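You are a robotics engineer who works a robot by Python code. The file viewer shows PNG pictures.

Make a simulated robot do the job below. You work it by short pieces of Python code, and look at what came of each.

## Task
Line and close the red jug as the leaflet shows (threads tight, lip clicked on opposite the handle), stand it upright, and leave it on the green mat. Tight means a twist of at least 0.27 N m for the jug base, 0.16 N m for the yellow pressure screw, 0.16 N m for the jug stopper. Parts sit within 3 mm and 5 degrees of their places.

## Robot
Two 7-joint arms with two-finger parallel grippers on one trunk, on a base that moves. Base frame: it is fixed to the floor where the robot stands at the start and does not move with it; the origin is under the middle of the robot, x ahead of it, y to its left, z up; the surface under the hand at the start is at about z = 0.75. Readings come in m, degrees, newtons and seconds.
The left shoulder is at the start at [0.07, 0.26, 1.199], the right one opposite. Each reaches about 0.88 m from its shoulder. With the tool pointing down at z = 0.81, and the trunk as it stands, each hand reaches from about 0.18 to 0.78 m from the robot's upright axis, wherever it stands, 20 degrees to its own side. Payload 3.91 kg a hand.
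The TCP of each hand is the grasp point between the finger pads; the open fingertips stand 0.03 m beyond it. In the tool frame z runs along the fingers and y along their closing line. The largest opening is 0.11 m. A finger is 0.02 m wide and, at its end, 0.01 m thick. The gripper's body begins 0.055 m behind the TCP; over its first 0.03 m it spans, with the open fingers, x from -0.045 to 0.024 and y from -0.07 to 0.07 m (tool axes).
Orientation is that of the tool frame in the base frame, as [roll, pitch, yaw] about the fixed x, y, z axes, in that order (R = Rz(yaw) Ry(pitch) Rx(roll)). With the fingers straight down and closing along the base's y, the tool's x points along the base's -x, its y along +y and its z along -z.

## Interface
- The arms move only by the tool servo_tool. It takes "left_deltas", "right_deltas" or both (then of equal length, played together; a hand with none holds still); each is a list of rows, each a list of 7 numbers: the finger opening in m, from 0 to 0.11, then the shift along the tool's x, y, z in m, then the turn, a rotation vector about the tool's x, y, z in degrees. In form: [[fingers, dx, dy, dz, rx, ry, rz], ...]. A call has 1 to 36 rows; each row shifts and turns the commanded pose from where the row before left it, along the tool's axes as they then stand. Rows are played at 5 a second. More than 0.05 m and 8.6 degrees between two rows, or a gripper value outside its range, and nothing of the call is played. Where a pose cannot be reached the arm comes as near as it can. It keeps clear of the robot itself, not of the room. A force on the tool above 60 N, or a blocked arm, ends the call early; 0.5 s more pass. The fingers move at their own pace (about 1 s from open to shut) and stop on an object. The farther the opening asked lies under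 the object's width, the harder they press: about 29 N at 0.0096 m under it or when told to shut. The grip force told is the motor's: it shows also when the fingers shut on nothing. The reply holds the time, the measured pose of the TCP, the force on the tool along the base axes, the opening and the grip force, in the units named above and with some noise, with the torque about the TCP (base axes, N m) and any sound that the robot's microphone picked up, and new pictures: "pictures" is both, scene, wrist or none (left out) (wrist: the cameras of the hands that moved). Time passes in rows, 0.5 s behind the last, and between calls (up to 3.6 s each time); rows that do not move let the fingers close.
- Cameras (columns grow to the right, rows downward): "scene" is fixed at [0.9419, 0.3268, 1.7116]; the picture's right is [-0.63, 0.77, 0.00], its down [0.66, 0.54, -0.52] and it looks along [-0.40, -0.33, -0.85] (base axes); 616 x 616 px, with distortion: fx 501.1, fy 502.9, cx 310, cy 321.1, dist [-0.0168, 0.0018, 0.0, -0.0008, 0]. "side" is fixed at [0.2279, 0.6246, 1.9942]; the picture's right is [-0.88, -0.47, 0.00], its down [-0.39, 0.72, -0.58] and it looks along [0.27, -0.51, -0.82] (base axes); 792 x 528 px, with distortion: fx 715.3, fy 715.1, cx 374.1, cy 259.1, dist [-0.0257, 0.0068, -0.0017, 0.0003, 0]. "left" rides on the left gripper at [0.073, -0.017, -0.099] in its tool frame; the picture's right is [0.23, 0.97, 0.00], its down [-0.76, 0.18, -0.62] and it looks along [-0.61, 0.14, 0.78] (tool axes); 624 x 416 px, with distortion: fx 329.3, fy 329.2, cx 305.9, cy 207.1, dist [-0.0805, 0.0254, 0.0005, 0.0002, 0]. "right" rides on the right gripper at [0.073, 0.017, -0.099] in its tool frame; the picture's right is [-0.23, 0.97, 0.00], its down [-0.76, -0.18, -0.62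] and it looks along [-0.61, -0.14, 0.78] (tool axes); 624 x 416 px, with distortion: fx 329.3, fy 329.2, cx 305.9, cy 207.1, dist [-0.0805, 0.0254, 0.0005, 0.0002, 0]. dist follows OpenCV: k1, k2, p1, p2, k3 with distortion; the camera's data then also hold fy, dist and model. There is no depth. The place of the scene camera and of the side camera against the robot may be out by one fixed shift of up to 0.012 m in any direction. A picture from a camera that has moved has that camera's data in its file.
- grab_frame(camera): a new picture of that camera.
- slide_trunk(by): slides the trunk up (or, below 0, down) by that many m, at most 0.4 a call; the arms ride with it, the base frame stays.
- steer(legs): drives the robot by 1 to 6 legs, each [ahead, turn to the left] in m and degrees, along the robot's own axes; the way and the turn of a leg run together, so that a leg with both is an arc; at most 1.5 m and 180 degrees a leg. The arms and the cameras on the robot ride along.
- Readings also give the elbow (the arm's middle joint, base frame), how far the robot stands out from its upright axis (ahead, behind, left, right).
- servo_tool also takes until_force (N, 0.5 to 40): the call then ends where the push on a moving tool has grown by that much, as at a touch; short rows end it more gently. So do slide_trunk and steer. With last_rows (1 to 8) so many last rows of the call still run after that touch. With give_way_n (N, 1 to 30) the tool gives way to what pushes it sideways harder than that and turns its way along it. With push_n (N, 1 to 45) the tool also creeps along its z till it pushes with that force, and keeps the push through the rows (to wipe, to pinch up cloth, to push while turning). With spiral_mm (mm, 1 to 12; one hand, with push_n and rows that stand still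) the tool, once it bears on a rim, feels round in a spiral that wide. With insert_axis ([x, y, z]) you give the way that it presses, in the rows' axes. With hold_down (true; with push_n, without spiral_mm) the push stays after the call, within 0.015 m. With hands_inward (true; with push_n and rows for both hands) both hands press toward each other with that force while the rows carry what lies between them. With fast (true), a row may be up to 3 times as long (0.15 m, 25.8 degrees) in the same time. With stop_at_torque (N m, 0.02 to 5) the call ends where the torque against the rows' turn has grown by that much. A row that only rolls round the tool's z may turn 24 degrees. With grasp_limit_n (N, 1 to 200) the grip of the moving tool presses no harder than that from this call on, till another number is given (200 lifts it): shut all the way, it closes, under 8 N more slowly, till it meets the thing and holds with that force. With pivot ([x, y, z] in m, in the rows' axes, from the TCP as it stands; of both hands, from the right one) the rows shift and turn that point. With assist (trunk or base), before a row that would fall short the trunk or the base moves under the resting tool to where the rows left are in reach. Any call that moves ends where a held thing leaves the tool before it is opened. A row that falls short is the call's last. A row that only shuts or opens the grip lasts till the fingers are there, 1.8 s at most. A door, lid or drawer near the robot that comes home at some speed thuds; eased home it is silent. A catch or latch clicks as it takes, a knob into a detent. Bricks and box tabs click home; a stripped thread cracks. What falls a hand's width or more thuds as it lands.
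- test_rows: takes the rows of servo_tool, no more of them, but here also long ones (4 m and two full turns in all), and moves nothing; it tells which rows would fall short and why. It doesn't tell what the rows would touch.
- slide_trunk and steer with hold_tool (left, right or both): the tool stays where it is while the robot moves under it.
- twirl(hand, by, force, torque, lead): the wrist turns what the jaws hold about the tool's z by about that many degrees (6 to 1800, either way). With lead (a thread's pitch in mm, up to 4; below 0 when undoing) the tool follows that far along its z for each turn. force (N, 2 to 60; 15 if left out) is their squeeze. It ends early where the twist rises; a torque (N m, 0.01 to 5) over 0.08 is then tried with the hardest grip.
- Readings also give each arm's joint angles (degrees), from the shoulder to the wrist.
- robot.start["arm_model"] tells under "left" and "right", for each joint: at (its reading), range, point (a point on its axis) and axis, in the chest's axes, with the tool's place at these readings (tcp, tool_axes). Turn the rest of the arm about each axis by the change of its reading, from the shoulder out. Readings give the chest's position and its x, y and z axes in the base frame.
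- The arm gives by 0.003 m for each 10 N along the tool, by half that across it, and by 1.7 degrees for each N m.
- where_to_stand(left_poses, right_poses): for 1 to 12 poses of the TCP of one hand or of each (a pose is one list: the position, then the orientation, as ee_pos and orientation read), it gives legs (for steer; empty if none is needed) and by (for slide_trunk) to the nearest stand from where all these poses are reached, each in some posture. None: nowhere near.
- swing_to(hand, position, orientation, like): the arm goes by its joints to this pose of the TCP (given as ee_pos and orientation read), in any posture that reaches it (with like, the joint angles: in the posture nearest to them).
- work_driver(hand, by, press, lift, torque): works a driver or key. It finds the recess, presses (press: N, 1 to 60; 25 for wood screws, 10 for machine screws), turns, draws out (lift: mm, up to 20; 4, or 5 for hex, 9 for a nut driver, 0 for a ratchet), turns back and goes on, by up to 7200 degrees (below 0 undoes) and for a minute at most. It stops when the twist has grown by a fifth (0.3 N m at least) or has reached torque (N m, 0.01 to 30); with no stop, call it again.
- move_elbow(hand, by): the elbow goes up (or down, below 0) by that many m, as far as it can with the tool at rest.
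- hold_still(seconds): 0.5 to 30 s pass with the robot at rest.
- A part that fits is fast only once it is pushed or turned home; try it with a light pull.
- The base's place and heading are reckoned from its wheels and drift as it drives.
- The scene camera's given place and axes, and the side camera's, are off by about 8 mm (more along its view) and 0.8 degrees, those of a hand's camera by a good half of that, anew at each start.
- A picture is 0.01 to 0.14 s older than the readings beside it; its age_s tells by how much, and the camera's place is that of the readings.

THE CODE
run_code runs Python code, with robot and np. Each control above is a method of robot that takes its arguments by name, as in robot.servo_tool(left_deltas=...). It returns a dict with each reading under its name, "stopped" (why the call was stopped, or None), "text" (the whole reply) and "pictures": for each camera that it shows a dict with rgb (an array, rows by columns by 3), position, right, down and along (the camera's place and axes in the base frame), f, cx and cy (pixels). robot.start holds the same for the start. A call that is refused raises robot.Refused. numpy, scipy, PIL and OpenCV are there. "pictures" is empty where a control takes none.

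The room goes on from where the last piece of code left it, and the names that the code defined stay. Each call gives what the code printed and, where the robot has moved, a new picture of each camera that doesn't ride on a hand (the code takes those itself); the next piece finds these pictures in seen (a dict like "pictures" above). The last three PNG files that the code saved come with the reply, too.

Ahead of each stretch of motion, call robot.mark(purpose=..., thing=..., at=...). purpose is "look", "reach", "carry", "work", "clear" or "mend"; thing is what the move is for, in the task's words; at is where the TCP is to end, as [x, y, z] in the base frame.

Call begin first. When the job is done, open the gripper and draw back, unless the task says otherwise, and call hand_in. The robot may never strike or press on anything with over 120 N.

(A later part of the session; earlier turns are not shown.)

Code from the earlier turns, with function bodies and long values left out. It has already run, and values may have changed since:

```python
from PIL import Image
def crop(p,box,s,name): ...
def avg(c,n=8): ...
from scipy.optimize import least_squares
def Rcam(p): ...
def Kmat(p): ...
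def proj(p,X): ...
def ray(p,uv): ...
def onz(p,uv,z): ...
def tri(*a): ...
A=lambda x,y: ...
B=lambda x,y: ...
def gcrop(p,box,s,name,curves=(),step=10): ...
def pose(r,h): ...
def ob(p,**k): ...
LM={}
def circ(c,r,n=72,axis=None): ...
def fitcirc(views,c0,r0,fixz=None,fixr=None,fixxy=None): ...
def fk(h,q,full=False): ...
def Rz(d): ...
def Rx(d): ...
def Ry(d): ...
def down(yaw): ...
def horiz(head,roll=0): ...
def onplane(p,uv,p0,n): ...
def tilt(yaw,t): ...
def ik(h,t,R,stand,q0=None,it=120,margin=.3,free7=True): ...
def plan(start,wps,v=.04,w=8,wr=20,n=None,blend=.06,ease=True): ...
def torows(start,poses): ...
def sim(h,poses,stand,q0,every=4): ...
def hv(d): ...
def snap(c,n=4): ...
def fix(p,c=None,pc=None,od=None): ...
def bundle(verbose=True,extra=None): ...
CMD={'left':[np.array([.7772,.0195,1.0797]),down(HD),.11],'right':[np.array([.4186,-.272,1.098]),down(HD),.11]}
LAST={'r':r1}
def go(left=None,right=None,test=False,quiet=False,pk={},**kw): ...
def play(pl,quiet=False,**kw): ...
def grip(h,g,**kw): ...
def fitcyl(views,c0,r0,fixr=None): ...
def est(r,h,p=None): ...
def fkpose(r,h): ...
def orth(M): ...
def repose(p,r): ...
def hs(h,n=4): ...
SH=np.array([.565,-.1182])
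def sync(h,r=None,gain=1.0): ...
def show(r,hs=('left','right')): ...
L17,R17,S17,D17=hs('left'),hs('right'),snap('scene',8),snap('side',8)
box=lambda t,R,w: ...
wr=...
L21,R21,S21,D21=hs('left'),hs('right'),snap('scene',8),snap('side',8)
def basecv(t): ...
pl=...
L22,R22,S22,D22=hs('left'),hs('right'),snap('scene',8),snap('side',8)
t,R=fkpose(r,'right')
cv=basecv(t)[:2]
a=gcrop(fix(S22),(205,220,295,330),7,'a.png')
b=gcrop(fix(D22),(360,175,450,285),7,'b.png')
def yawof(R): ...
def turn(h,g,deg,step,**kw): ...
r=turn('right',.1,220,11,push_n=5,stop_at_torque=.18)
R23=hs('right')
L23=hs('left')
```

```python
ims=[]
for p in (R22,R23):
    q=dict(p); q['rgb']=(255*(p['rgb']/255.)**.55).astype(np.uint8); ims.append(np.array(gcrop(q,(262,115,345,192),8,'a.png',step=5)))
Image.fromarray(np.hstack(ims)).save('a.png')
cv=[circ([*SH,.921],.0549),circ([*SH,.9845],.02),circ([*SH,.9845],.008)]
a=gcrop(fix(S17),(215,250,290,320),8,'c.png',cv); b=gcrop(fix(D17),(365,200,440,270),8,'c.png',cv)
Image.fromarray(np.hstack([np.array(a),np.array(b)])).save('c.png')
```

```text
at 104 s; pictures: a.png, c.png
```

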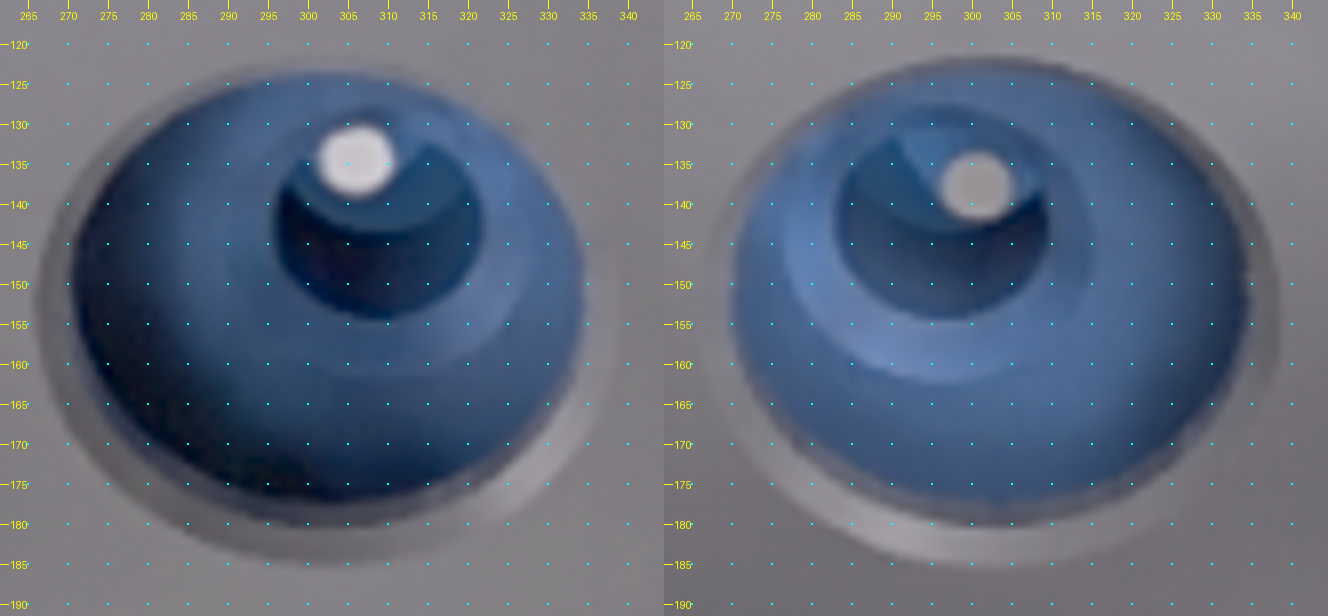

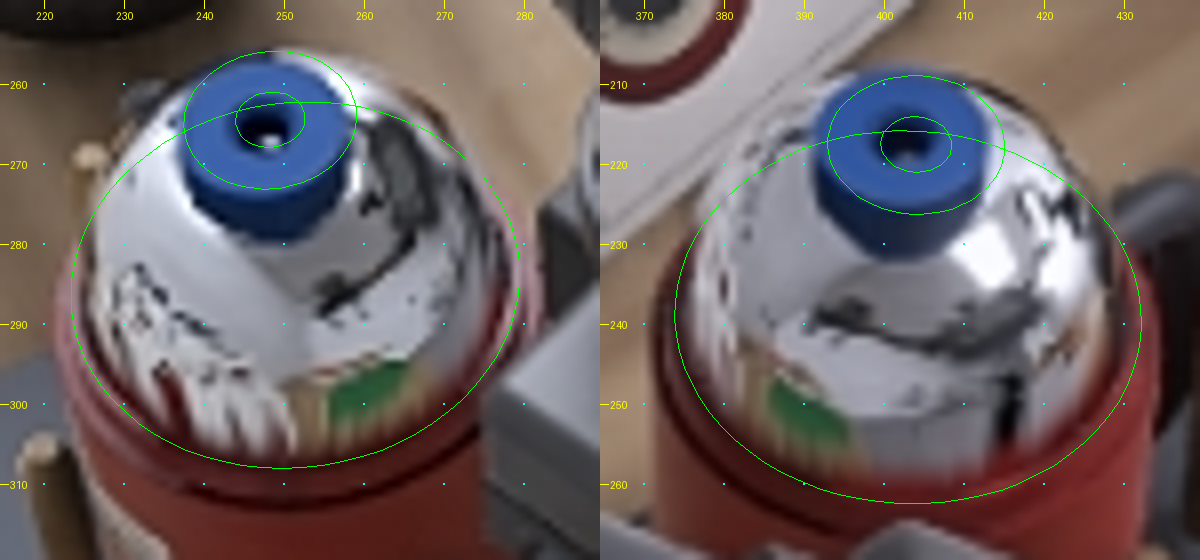

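```python
def intool(p):
    q=fix(p); o=dict(q); o['position']=p['R'].T@(q['position']-p['t']); Rc=Rcam(q)@p['R']; o['right'],o['down'],o['along']=Rc; return o
pt=intool(R22)
hc=fitcirc([(pt,[(266,152),(338.5,152),(302,121),(302.5,185.3)])],[0,0,.03],.015,fixz=.0285)[0]; print(hc)
def solve(obs):
    def f(x):
        return np.concatenate([proj(pt,hc[:3]+down(y).T@np.array([x[0],x[1],x[2]+s]))[0]-uv for y,s,uv in obs])
    s=least_squares(f,[0,0,-.015],x_scale=.001); return s.x*1e3,np.hypot(*s.x[:2])*1e3,s.fun
print('pad',solve([(-28,0,(308.8,142.3)),(112,.002,(296.2,142.3))]))
print('pip',solve([(-28,0,(306,134.5)),(112,.002,(300.6,137.8))]))
```

```text
[-0.0008 -0.0002  0.0285  0.0154]
pad (array([  2.9132,   1.0451, -14.638 ]), np.float64(3.0949835481110943), array([-0.2362, -0.1076, -0.2392,  0.0919]))
pip (array([  0.967 ,   1.016 , -19.6473]), np.float64(1.4026814108636978), array([-0.1923, -0.0851, -0.196 ,  0.0729]))
at 104 s; pictures: none, as the robot has not moved
```

```python
r=turn('right',.1,100,11,push_n=5,stop_at_torque=.15)
R24=hs('right'); L24=hs('left'); gcrop(L24,(140,180,300,290),7,'b.png')
def hole(p,name,box=(262,115,345,192),s=8,cv=()):
    q=fix(p); q['rgb']=(255*(p['rgb']/255.)**.55).astype(np.uint8); return gcrop(q,box,s,name,cv,step=5 if s>=6 else 10)
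hole(R24,'a.png')
```

```text
t 108.0 stopped: None
right [ 0.5653 -0.1172  1.0246] err mm [-1.5  1.4 -1.2] read [-2.3  0.8 -1.2] deg [-0.1 -0.4 -0. ] F [0.0, 0.5, 2.6] M [-0.25, -0.21, 0.07] w 0.0872 grip 0.0 q [96.4, -7.9, -94.1, 90.7, -85.0, 5.9, 156.7]
  > right joints allow a turn about the tool's z of: [10.0, -340.0]
yaw 12.284091379960735
at 110 s; pictures: scene, side, b.png, a.png
```

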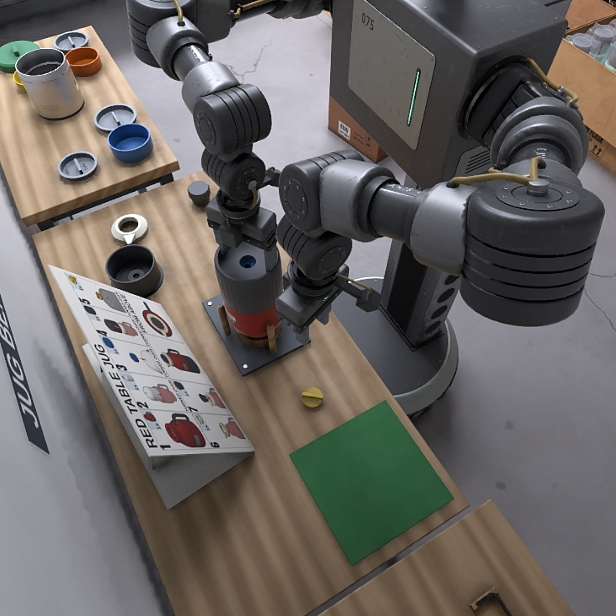

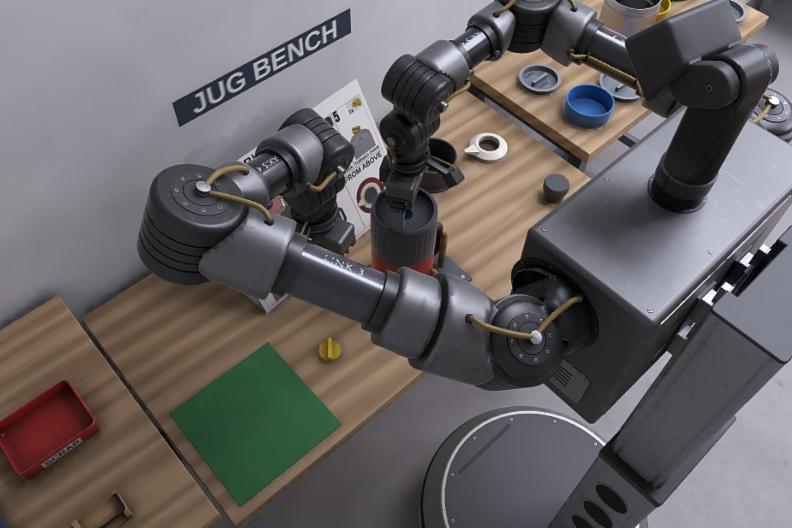

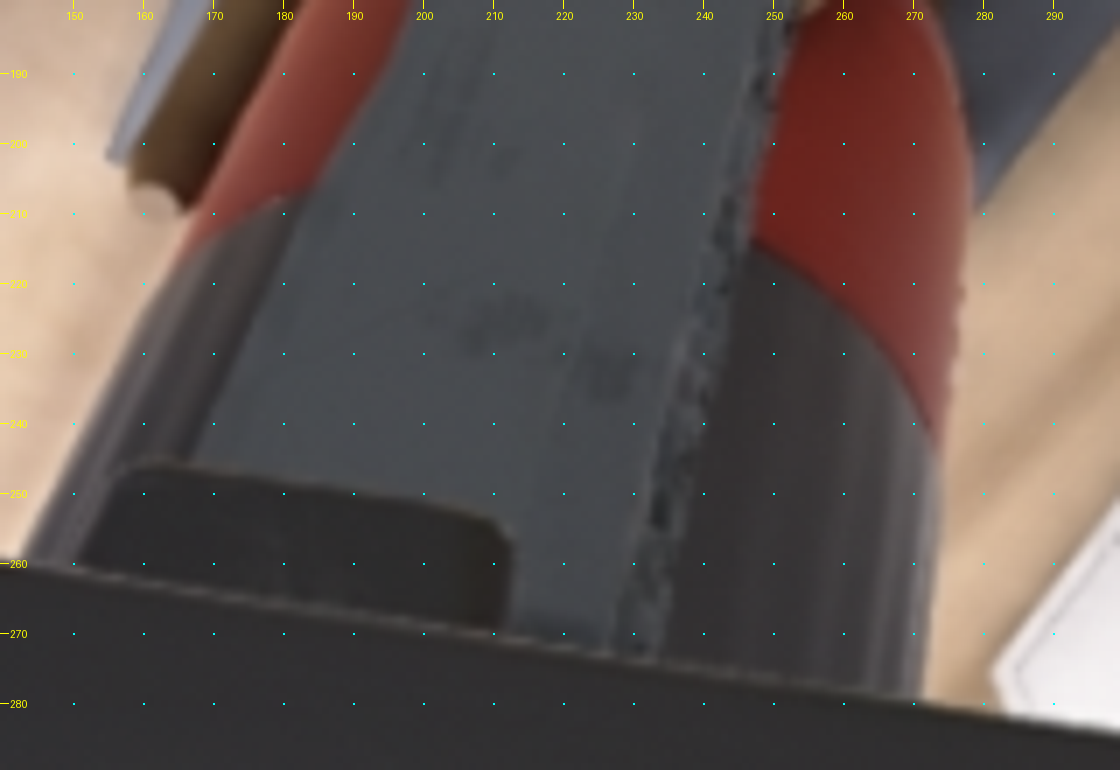

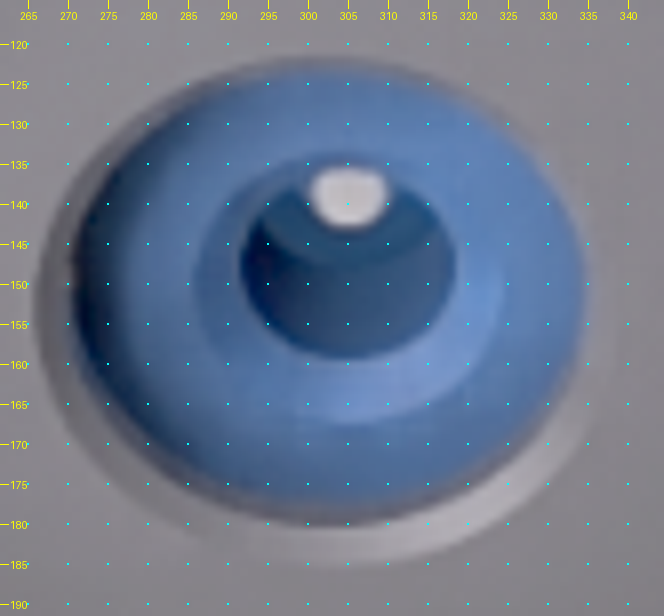

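```python
print('pad',solve([(-28,0,(308.8,142.3)),(112,.002,(296.2,142.3)),(12.3,.003,(305,147.3))]))
print('pip',solve([(-28,0,(306,134.5)),(112,.002,(300.6,137.8)),(12.3,.003,(305.1,138.4))]))
AX=np.array([.5658,-.1176])
t0,R0_=CMD['right'][0].copy(),CMD['right'][1].copy()
tn=np.array([*AX,1.046])-(.038+.0045-.003)*hv(20)
robot.mark(purpose='mend',thing='blue pad',at=[float(tn[0]),float(tn[1]),1.015])
pl=[(t0,R0_,.076)]; N=13; tot=-(360-70-yawof(R0_))
for i in range(1,N+1):
    f=np.clip((i-7)/6,0,1); f=f*f*(3-2*f); t=t0+(tn-t0)*f; t[2]=t0[2]+(tn[2]-t0[2])*min(1,i/6)
    pl.append((t,R0_@Rz(tot*i/N),.076))
pl+=[(tn-[0,0,.008],down(-70),.076),(tn-[0,0,.016],down(-70),.076)]
r=play({'right':pl})
R25,S25,D25=hs('right'),snap('scene',8),snap('side',8)
t,R=fkpose(r,'right'); cv=box(t,R,.076)+[circ([*AX,.996],.0154)]
hole(R25,'a.png',(320,50,480,190),6,cv)
a=gcrop(fix(S25),(215,220,295,290),8,'b.png',cv); b=gcrop(fix(D25),(370,175,450,245),8,'b.png',cv)
Image.fromarray(np.hstack([np.array(a),np.array(b)])).save('b.png')
```

```text
pad (array([  2.8499,   1.0558, -14.8041]), np.float64(3.0391520586510254), array([-0.3086, -0.3837, -0.0942, -0.0397,  0.0345,  0.403 ]))
pip (array([  0.904 ,   1.0502, -19.8196]), np.float64(1.3856545874122606), array([-0.2234, -0.3857, -0.0666, -0.0123, -0.0558,  0.3777]))
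Traceback (most recent call last):
  File "code48", line 13, in <module>
    r=play({'right':pl})
  File "code15", line 29, in play
    r=robot.servo_tool(**rows,**kw); LAST['r']=r
Refused: row 2 steps farther than a row can; nothing moved
at 111 s; pictures: scene, side
```

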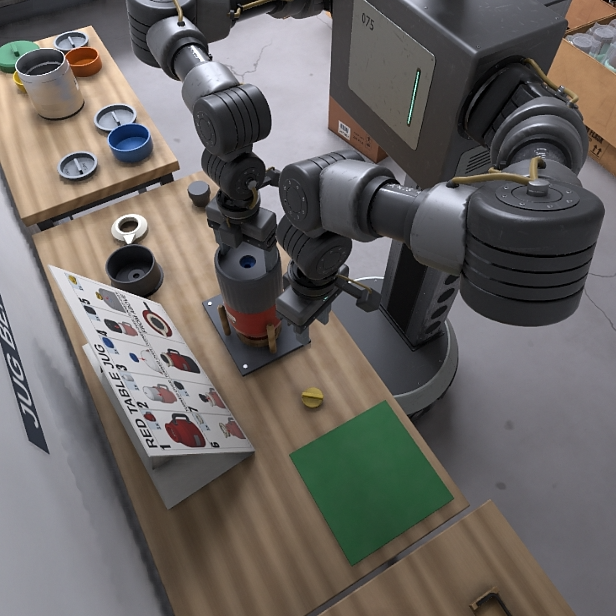

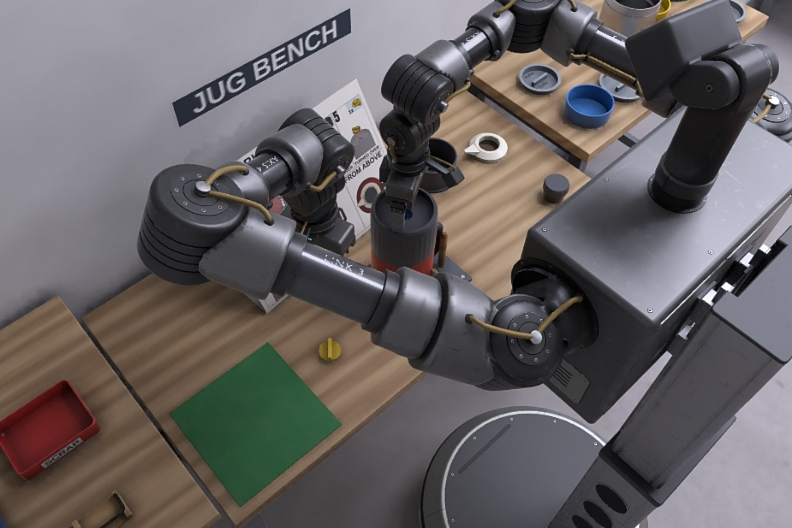

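```python
pl=[(t0,R0_,.076)]; a=0; tu=np.array([t0[0],t0[1],tn[2]])
for f in (.5,1): a-=8; pl.append((t0+(tu-t0)*f,R0_@Rz(a),.076))
st=(tot+16+24)/10
for i in range(10): a+=st; pl.append((tu,R0_@Rz(a),.076))
for f in (.3,.7,1): a-=8; pl.append((tu+(tn-tu)*f,R0_@Rz(a),.076))
pl+=[(tn-[0,0,.008],down(-70),.076),(tn-[0,0,.016],down(-70),.076)]
print(st)
r=play({'right':pl})
R25,S25,D25=hs('right'),snap('scene',8),snap('side',8)
t,R=fkpose(r,'right'); cv=box(t,R,.076)+[circ([*AX,.996],.0154)]
hole(R25,'a.png',(320,50,480,190),6,cv)
a=gcrop(fix(S25),(215,220,295,290),8,'b.png',cv); b=gcrop(fix(D25),(370,175,450,245),8,'b.png',cv)
Image.fromarray(np.hstack([np.array(a),np.array(b)])).save('b.png')
```

```text
-23.775795126706743
t 117.3 stopped: None
right [ 0.5299 -0.131   1.0294] err mm [ 1.2  0.1 -0.6] read [ 0.3 -0.3 -0.1] deg [0.2 0.3 0.3] F [0.4, 0.3, 0.1] M [-0.05, 0.04, 0.01] w 0.0769 grip 0.1 q [119.1, -10.4, -121.8, 106.2, -46.8, 18.4, -104.5]
  > right joints allow a turn about the tool's z of: [280.0, -70.0]
at 117 s; pictures: scene, side, a.png, b.png
```

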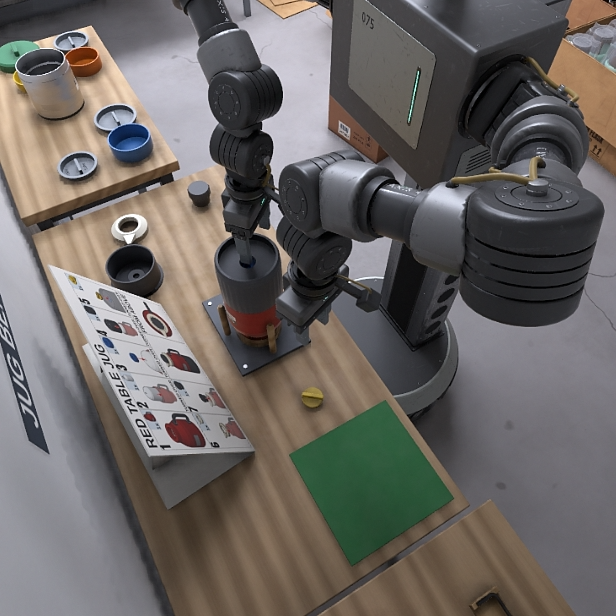

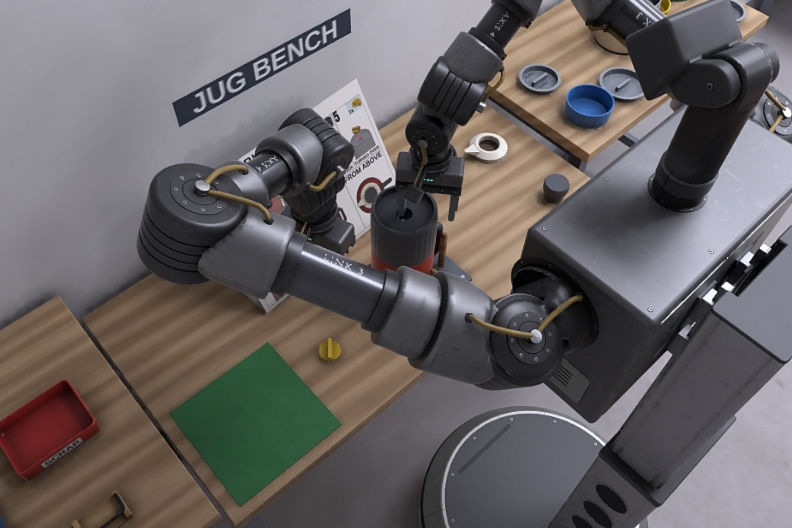

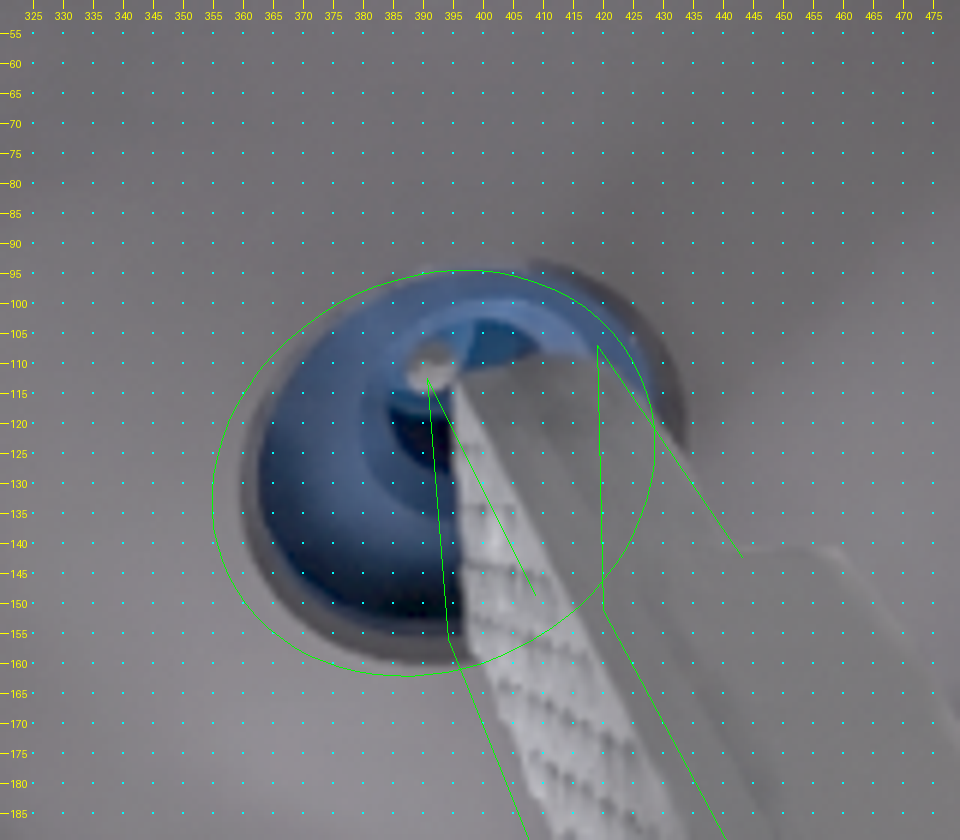

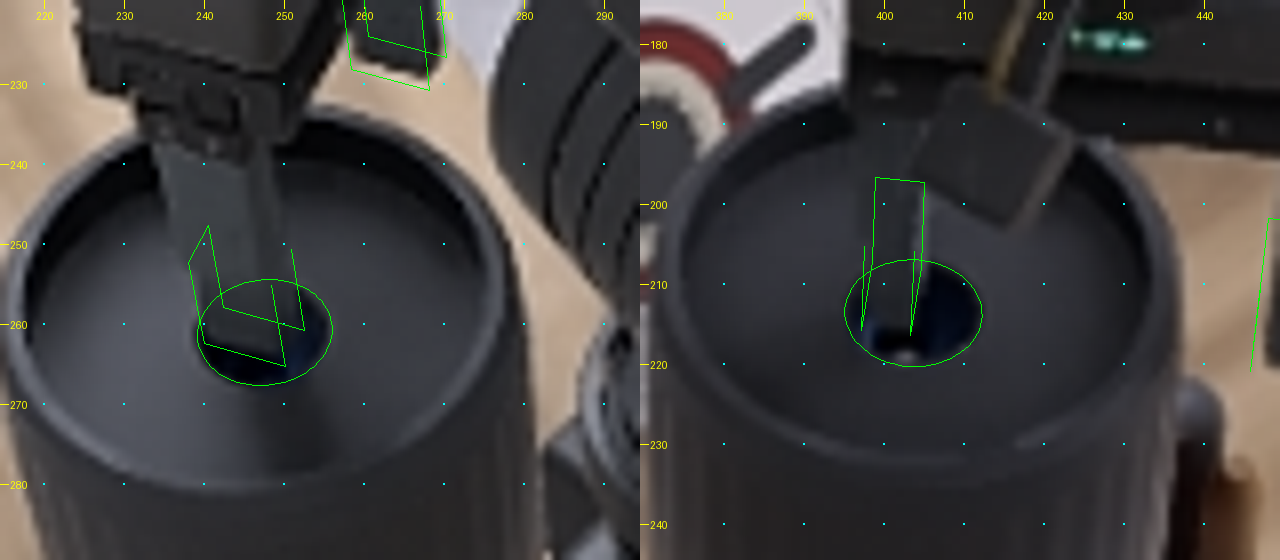

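```python
sync('right'); t0=CMD['right'][0].copy(); R_=CMD['right'][1]
r=play({'right':[(t0-[0,0,z],R_,.076) for z in (.003,.006,.009,.011,.0125,.014,.0155,.017)]},until_force=2)
zc=fkpose(r,'right')[0][2]
R26=hs('right')
if zc<1.019:
    r=robot.servo_tool(right_deltas=[[.076,0,0,0,0,0,0]]*2+[[.076,0,-.001,0,0,0,0]]*4,push_n=3); LAST['r']=r; show(r,('right',)); sync('right')
R27=hs('right')
a=hole(R26,'a.png',(350,90,460,190),6); b=hole(R27,'a.png',(350,90,460,190),6); Image.fromarray(np.hstack([np.array(a),np.array(b)])).save('a.png')
```

```text
t 119.3 stopped: stopped in row 8 (right hand): the force on the tool changed by as much as was asked; the commanded pose now lies on the row's line, as far along as the tool got
right [ 0.5295 -0.1312  1.0152] err mm [-0.2 -0.1  2.7] read [-1.6 -0.3  4.1] deg [ 0.   0.1 -0. ] F [-0.2, 0.2, -0.4] M [0.01, 0.02, 0.0] w 0.0769 grip 0.1 q [117.4, -10.9, -122.7, 105.9, -46.6, 16.8, -104.6]
  > right joints allow a turn about the tool's z of: [280.0, -70.0]
  > stopped in row 8 (right hand): the force on the tool changed by as much as was asked; the commanded pose now lies on the row's line, as far along as the tool got
t 120.7 stopped: None
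right [ 0.526  -0.1324  1.0155] err mm [-3.3 -1.2  0. ] read [-4.1 -2.3 -0.3] deg [ 0.1 -0.5 -0.1] F [1.0, 0.3, 3.4] M [0.04, -0.16, -0.03] w 0.0778 grip 0.5 q [117.5, -10.5, -122.5, 107.1, -46.6, 15.8, -103.9]
  > right joints allow a turn about the tool's z of: [280.0, -70.0]
at 121 s; pictures: scene, side, a.png
```

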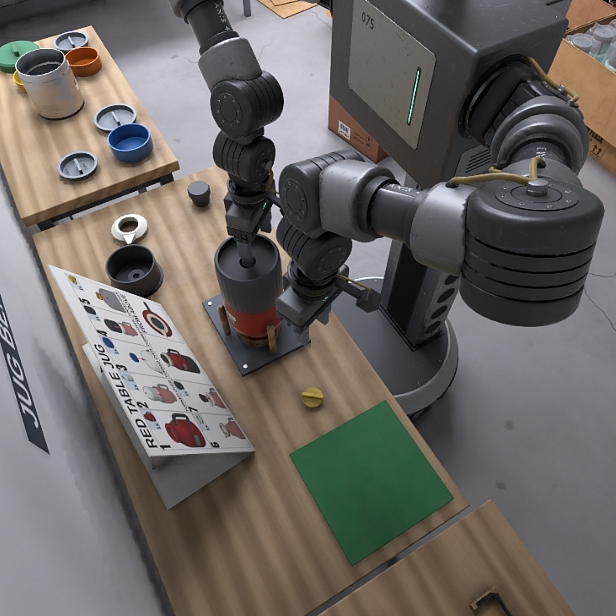

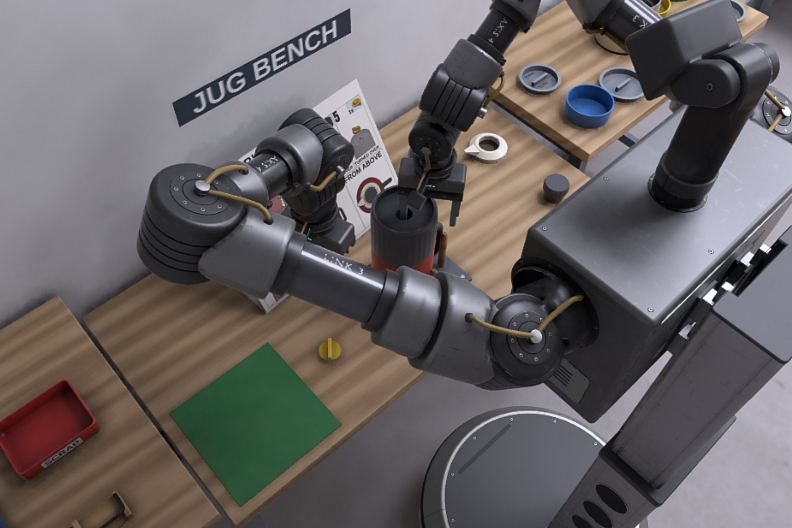

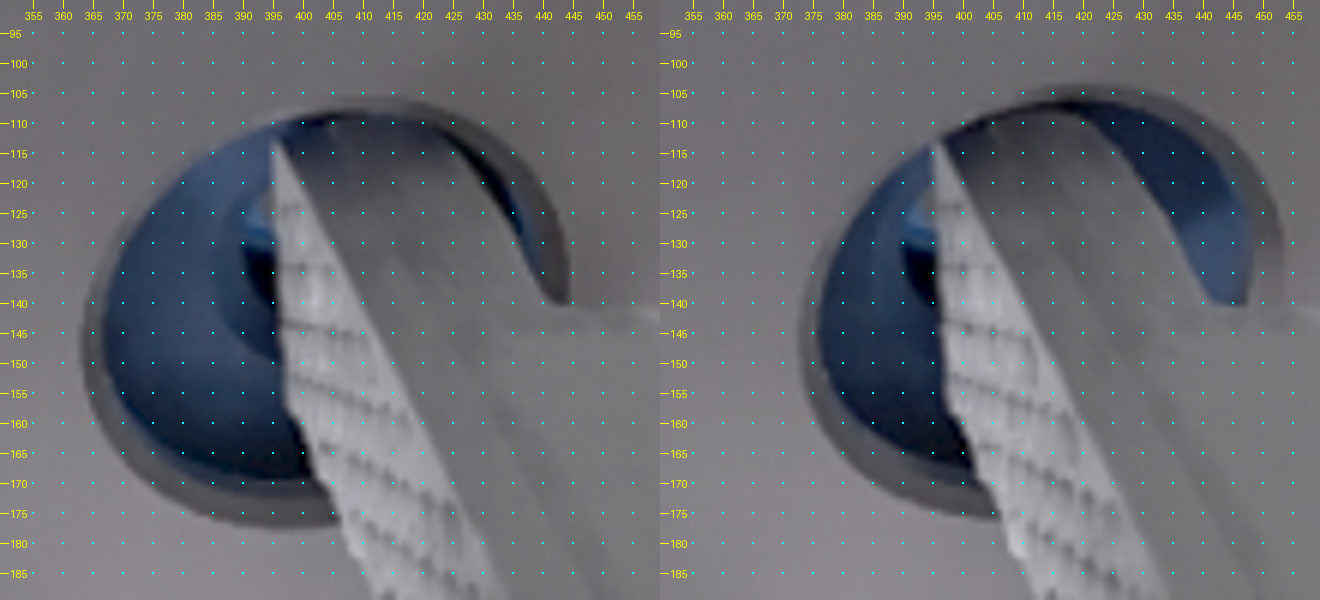

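```python
r=robot.servo_tool(right_deltas=[[.076,0,-.00085,0,0,0,0]]*3,push_n=3); LAST['r']=r; show(r,('right',)); sync('right')
R28=hs('right')
a=hole(R27,'a.png',(350,90,460,190),6); b=hole(R28,'a.png',(350,90,460,190),6); Image.fromarray(np.hstack([np.array(a),np.array(b)])).save('a.png')
```

```text
t 121.5 stopped: None
right [ 0.5244 -0.1332  1.0161] err mm [-1.4 -0.6  0.6] read [-2.5 -0.3  1.4] deg [ 0.1 -0.  -0. ] F [1.0, 0.2, 3.7] M [0.05, -0.21, -0.02] w 0.0778 grip 0.3 q [117.6, -10.3, -122.4, 107.6, -46.6, 15.5, -103.7]
  > right joints allow a turn about the tool's z of: [280.0, -70.0]
at 122 s; pictures: scene, side, a.png
```

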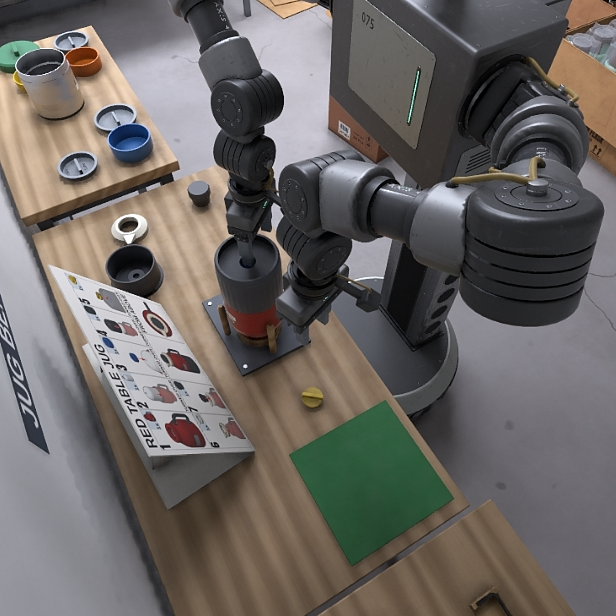

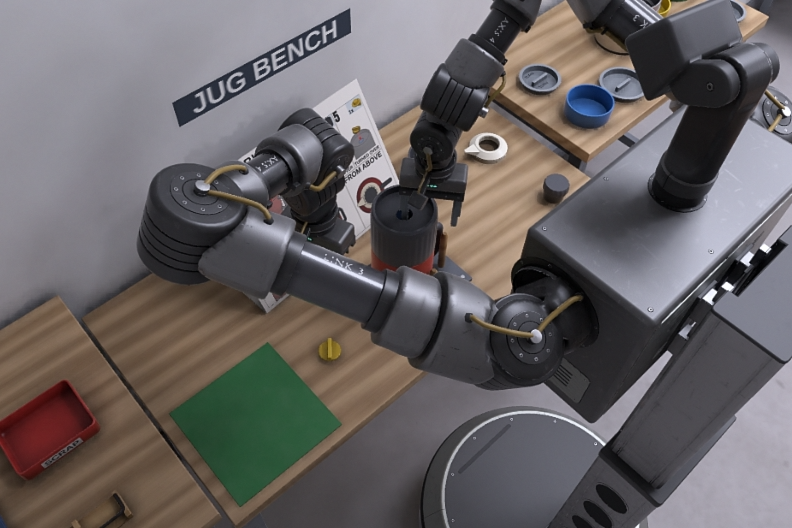

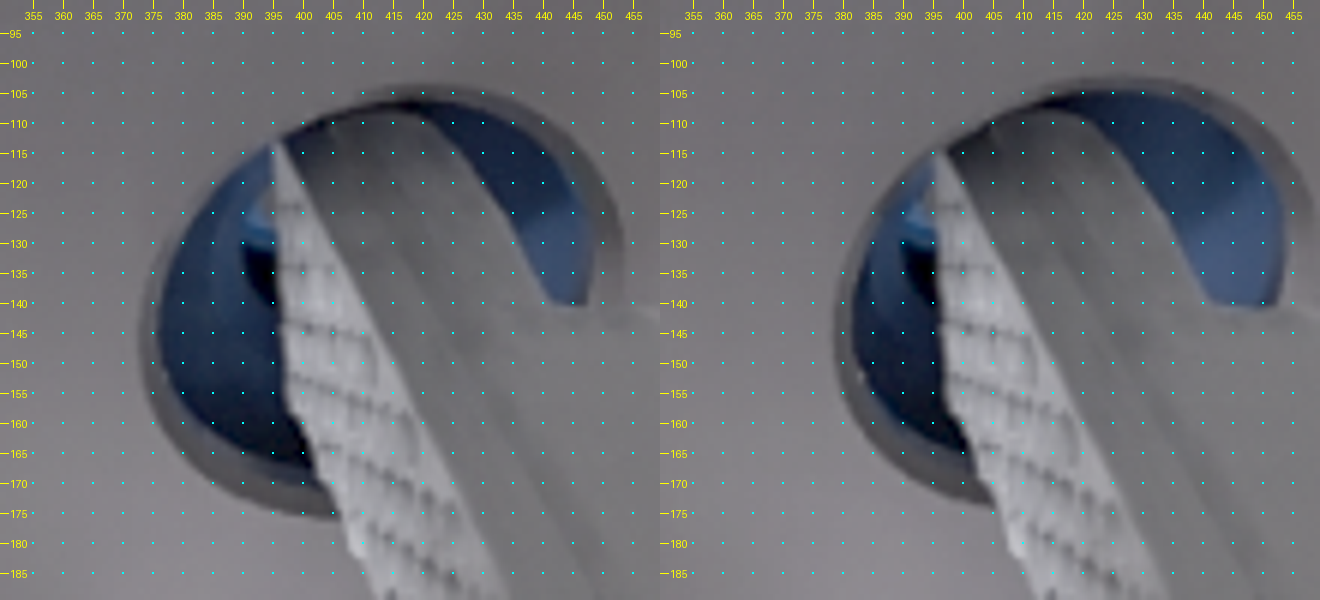

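```python
r=robot.servo_tool(right_deltas=[[.076,0,-.0008,0,0,0,0]]*3,push_n=3); LAST['r']=r; show(r,('right',)); sync('right')
R29=hs('right')
a=hole(R28,'a.png',(370,95,440,180),9); b=hole(R29,'a.png',(370,95,440,180),9); Image.fromarray(np.hstack([np.array(a),np.array(b)])).save('a.png')
```

```text
t 122.5 stopped: None
right [ 0.5225 -0.1341  1.0164] err mm [-1.7 -0.9  0.1] read [-2.6 -1.3  0.9] deg [ 0.   0.  -0.1] F [1.6, 1.0, 3.6] M [0.04, -0.21, 0.0] w 0.0779 grip 1.2 q [117.7, -10.1, -122.3, 108.2, -46.6, 15.2, -103.4]
  > right joints allow a turn about the tool's z of: [280.0, -70.0]
at 122 s; pictures: scene, side, a.png
```

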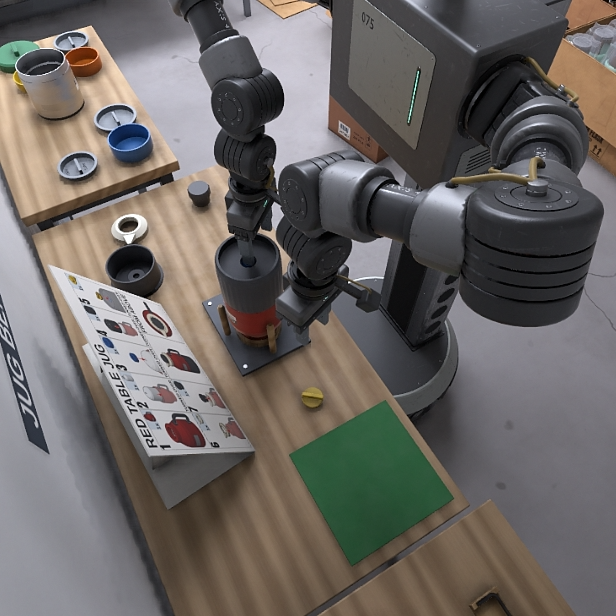

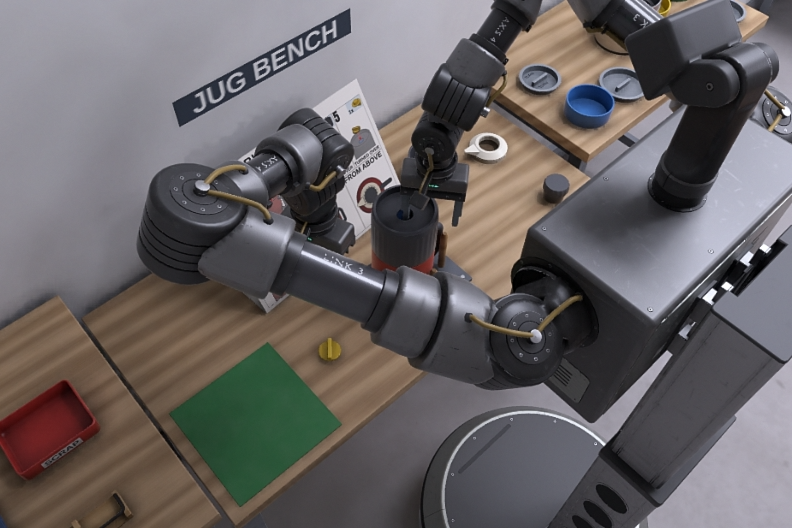

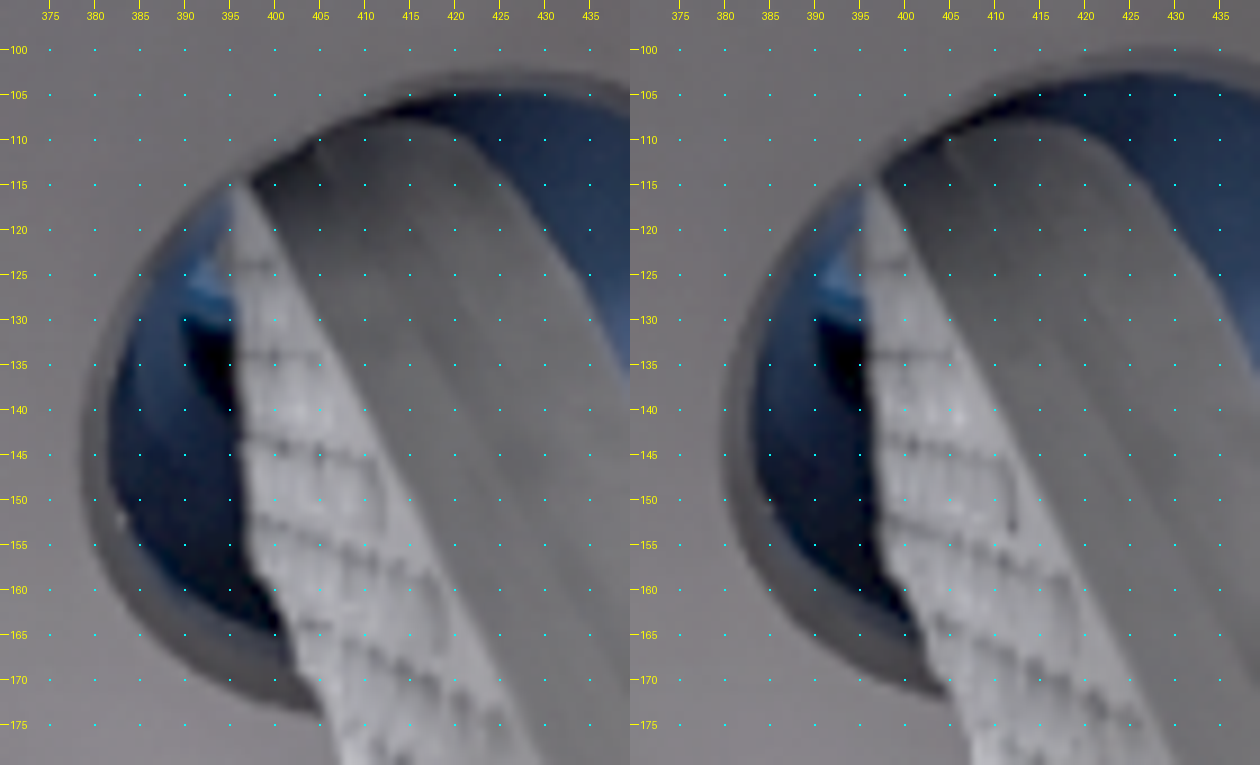

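```python
r=robot.servo_tool(right_deltas=[[.076,0,-.001,0,0,0,0]]*4,push_n=2.5); LAST['r']=r; show(r,('right',)); sync('right')
R30=hs('right')
a=hole(R29,'a.png',(370,95,440,180),9); b=hole(R30,'a.png',(370,95,440,180),9); Image.fromarray(np.hstack([np.array(a),np.array(b)])).save('a.png')
```

```text
t 123.8 stopped: None
right [ 0.5177 -0.136   1.0167] err mm [-4.6 -1.9  0.2] read [-4.5 -2.8  0.6] deg [ 0.   0.2 -0.1] F [1.7, 0.5, 2.6] M [0.08, -0.22, -0.01] w 0.0779 grip 0.0 q [117.8, -9.7, -122.1, 109.3, -46.7, 14.8, -102.9]
  > right joints allow a turn about the tool's z of: [280.0, -70.0]
at 124 s; pictures: scene, side, a.png
```

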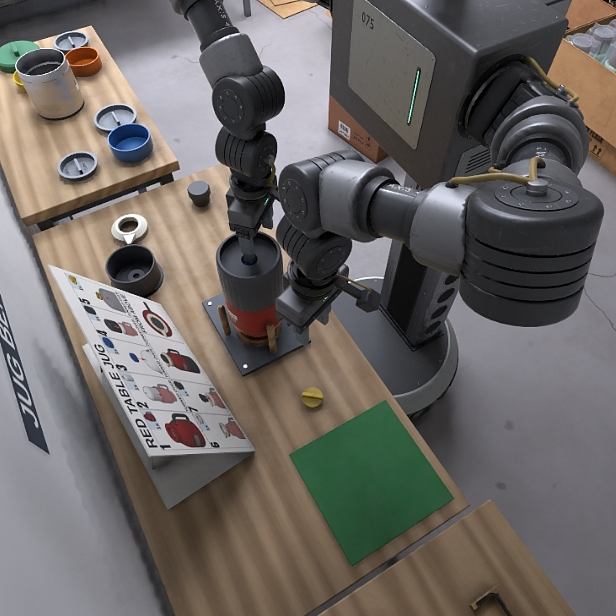

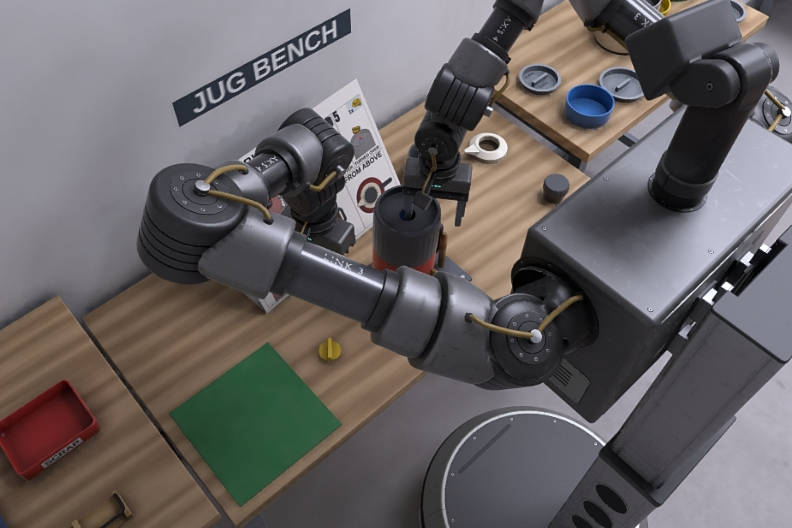

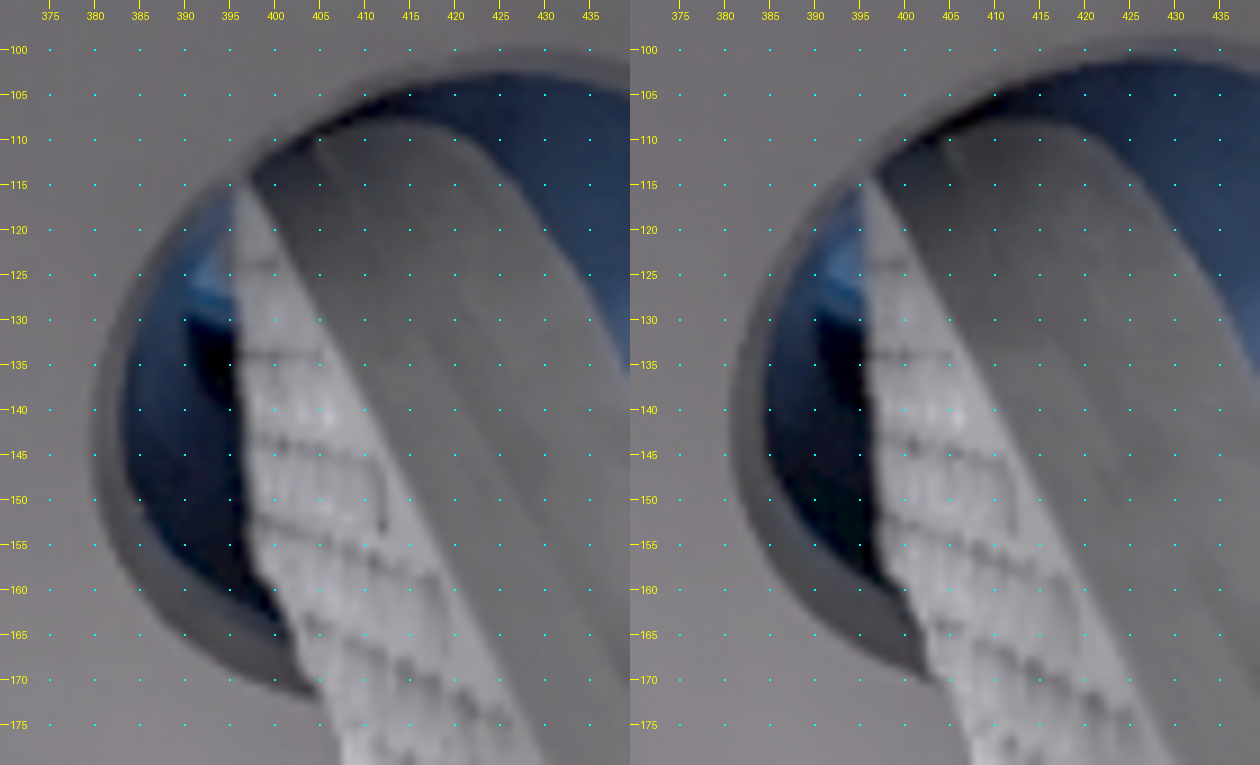

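```python
t0=CMD['right'][0].copy(); R_=CMD['right'][1]; yv=R_[:,1]*[1,1,0]
AX=np.array([.5668,-.1174])
pl=[(t0+yv*s+[0,0,z],R_,.076) for s,z in [(.003,0),(.006,0),(.009,.0005),(.0105,.003),(.0105,.012)]]
pl+=plan(pl[-1],[(np.array([.533,-.131,1.047]),down(-66),.076),(np.array([*AX,1.047]),down(-40),.076),(np.array([*AX,1.04]),down(-36),.076),(np.array([*AX,1.0265]),down(-30),.076)],v=.012,w=6)
for t,R,g_ in pl[5:]: print(t-[*AX,0])
r=play({'right':pl})
R31=hs('right'); hole(R31,'a.png')
```

```text
[-0.0384 -0.015   1.0316]
[-0.0358 -0.0142  1.0396]
[-0.0309 -0.0124  1.0463]
[-0.0236 -0.0095  1.047 ]
[-0.0161 -0.0065  1.047 ]
[-0.0086 -0.0035  1.047 ]
[-0.002  -0.0008  1.0457]
[-0.0001 -0.      1.0378]
[-0.     -0.      1.0294]
[0.     0.     1.0265]
t 127.2 stopped: None
right [ 0.5649 -0.1178  1.0253] err mm [-1.9 -0.4 -1.2] read [ 0.1  0.5 -1.8] deg [0.1 0.6 0.2] F [0.5, -0.1, -0.1] M [-0.02, 0.0, 0.0] w 0.0772 grip 0.0 q [118.8, -14.7, -125.4, 96.6, -44.3, 23.7, -147.9]
  > right joints allow a turn about the tool's z of: [330.0, -30.0]
at 127 s; pictures: scene, side, a.png
```

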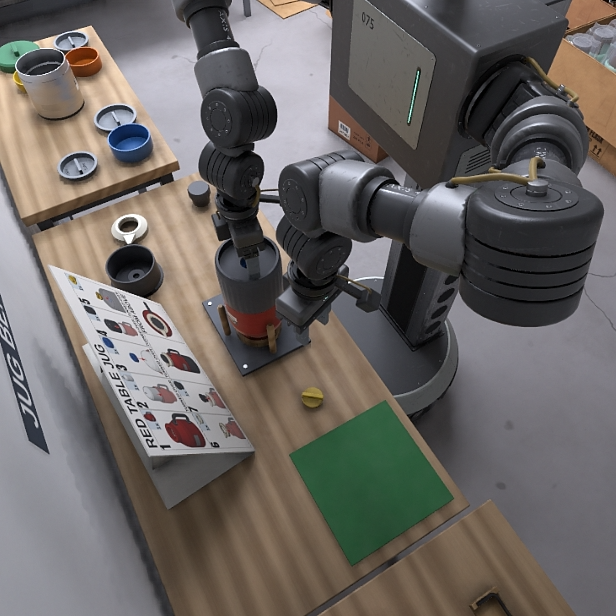

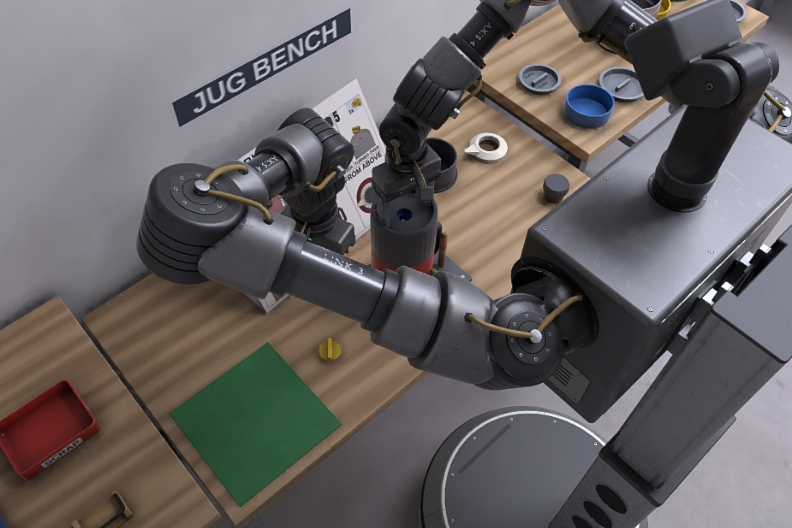

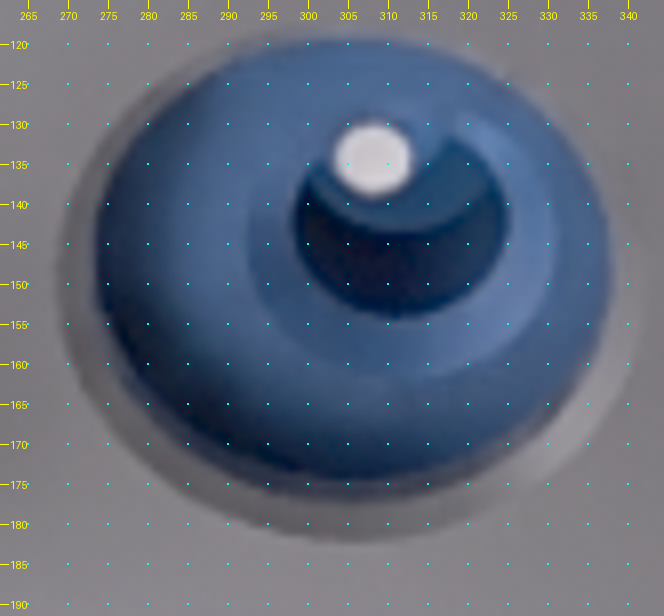

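```python
sync('right'); t0=CMD['right'][0].copy()
HC=np.array([.5655,-.117,0]); tn=HC+.002*hv(-20)+.001*hv(70)-.0425*hv(-20)
robot.mark(purpose='mend',thing='blue pad',at=[float(tn[0]),float(tn[1]),1.015])
r=go(right=[(t0+[0,0,.024],down(-55),.076),(tn+[0,0,1.049],down(-100),.076),(tn+[0,0,1.03],down(-110),.076)],pk=dict(v=.012))
R32=hs('right'); t,R=fkpose(r,'right')
hole(R32,'a.png',(340,70,460,180),7,[circ(t+R@[0,.0445,0]+[0,0,.996-t[2]],.0154)])
```

```text
t 130.0 stopped: None
right [ 0.5286 -0.1017  1.0301] err mm [0.9 0.5 0.1] read [ 0.9  0.3 -0.7] deg [-0.1 -0.2 -0.1] F [-0.2, -0.2, 0.5] M [-0.03, 0.02, 0.0] w 0.0772 grip 0.1 q [112.5, -11.5, -111.7, 102.6, -59.9, 15.8, -65.5]
  > right joints allow a turn about the tool's z of: [240.0, -110.0]
at 130 s; pictures: scene, side, a.png
```

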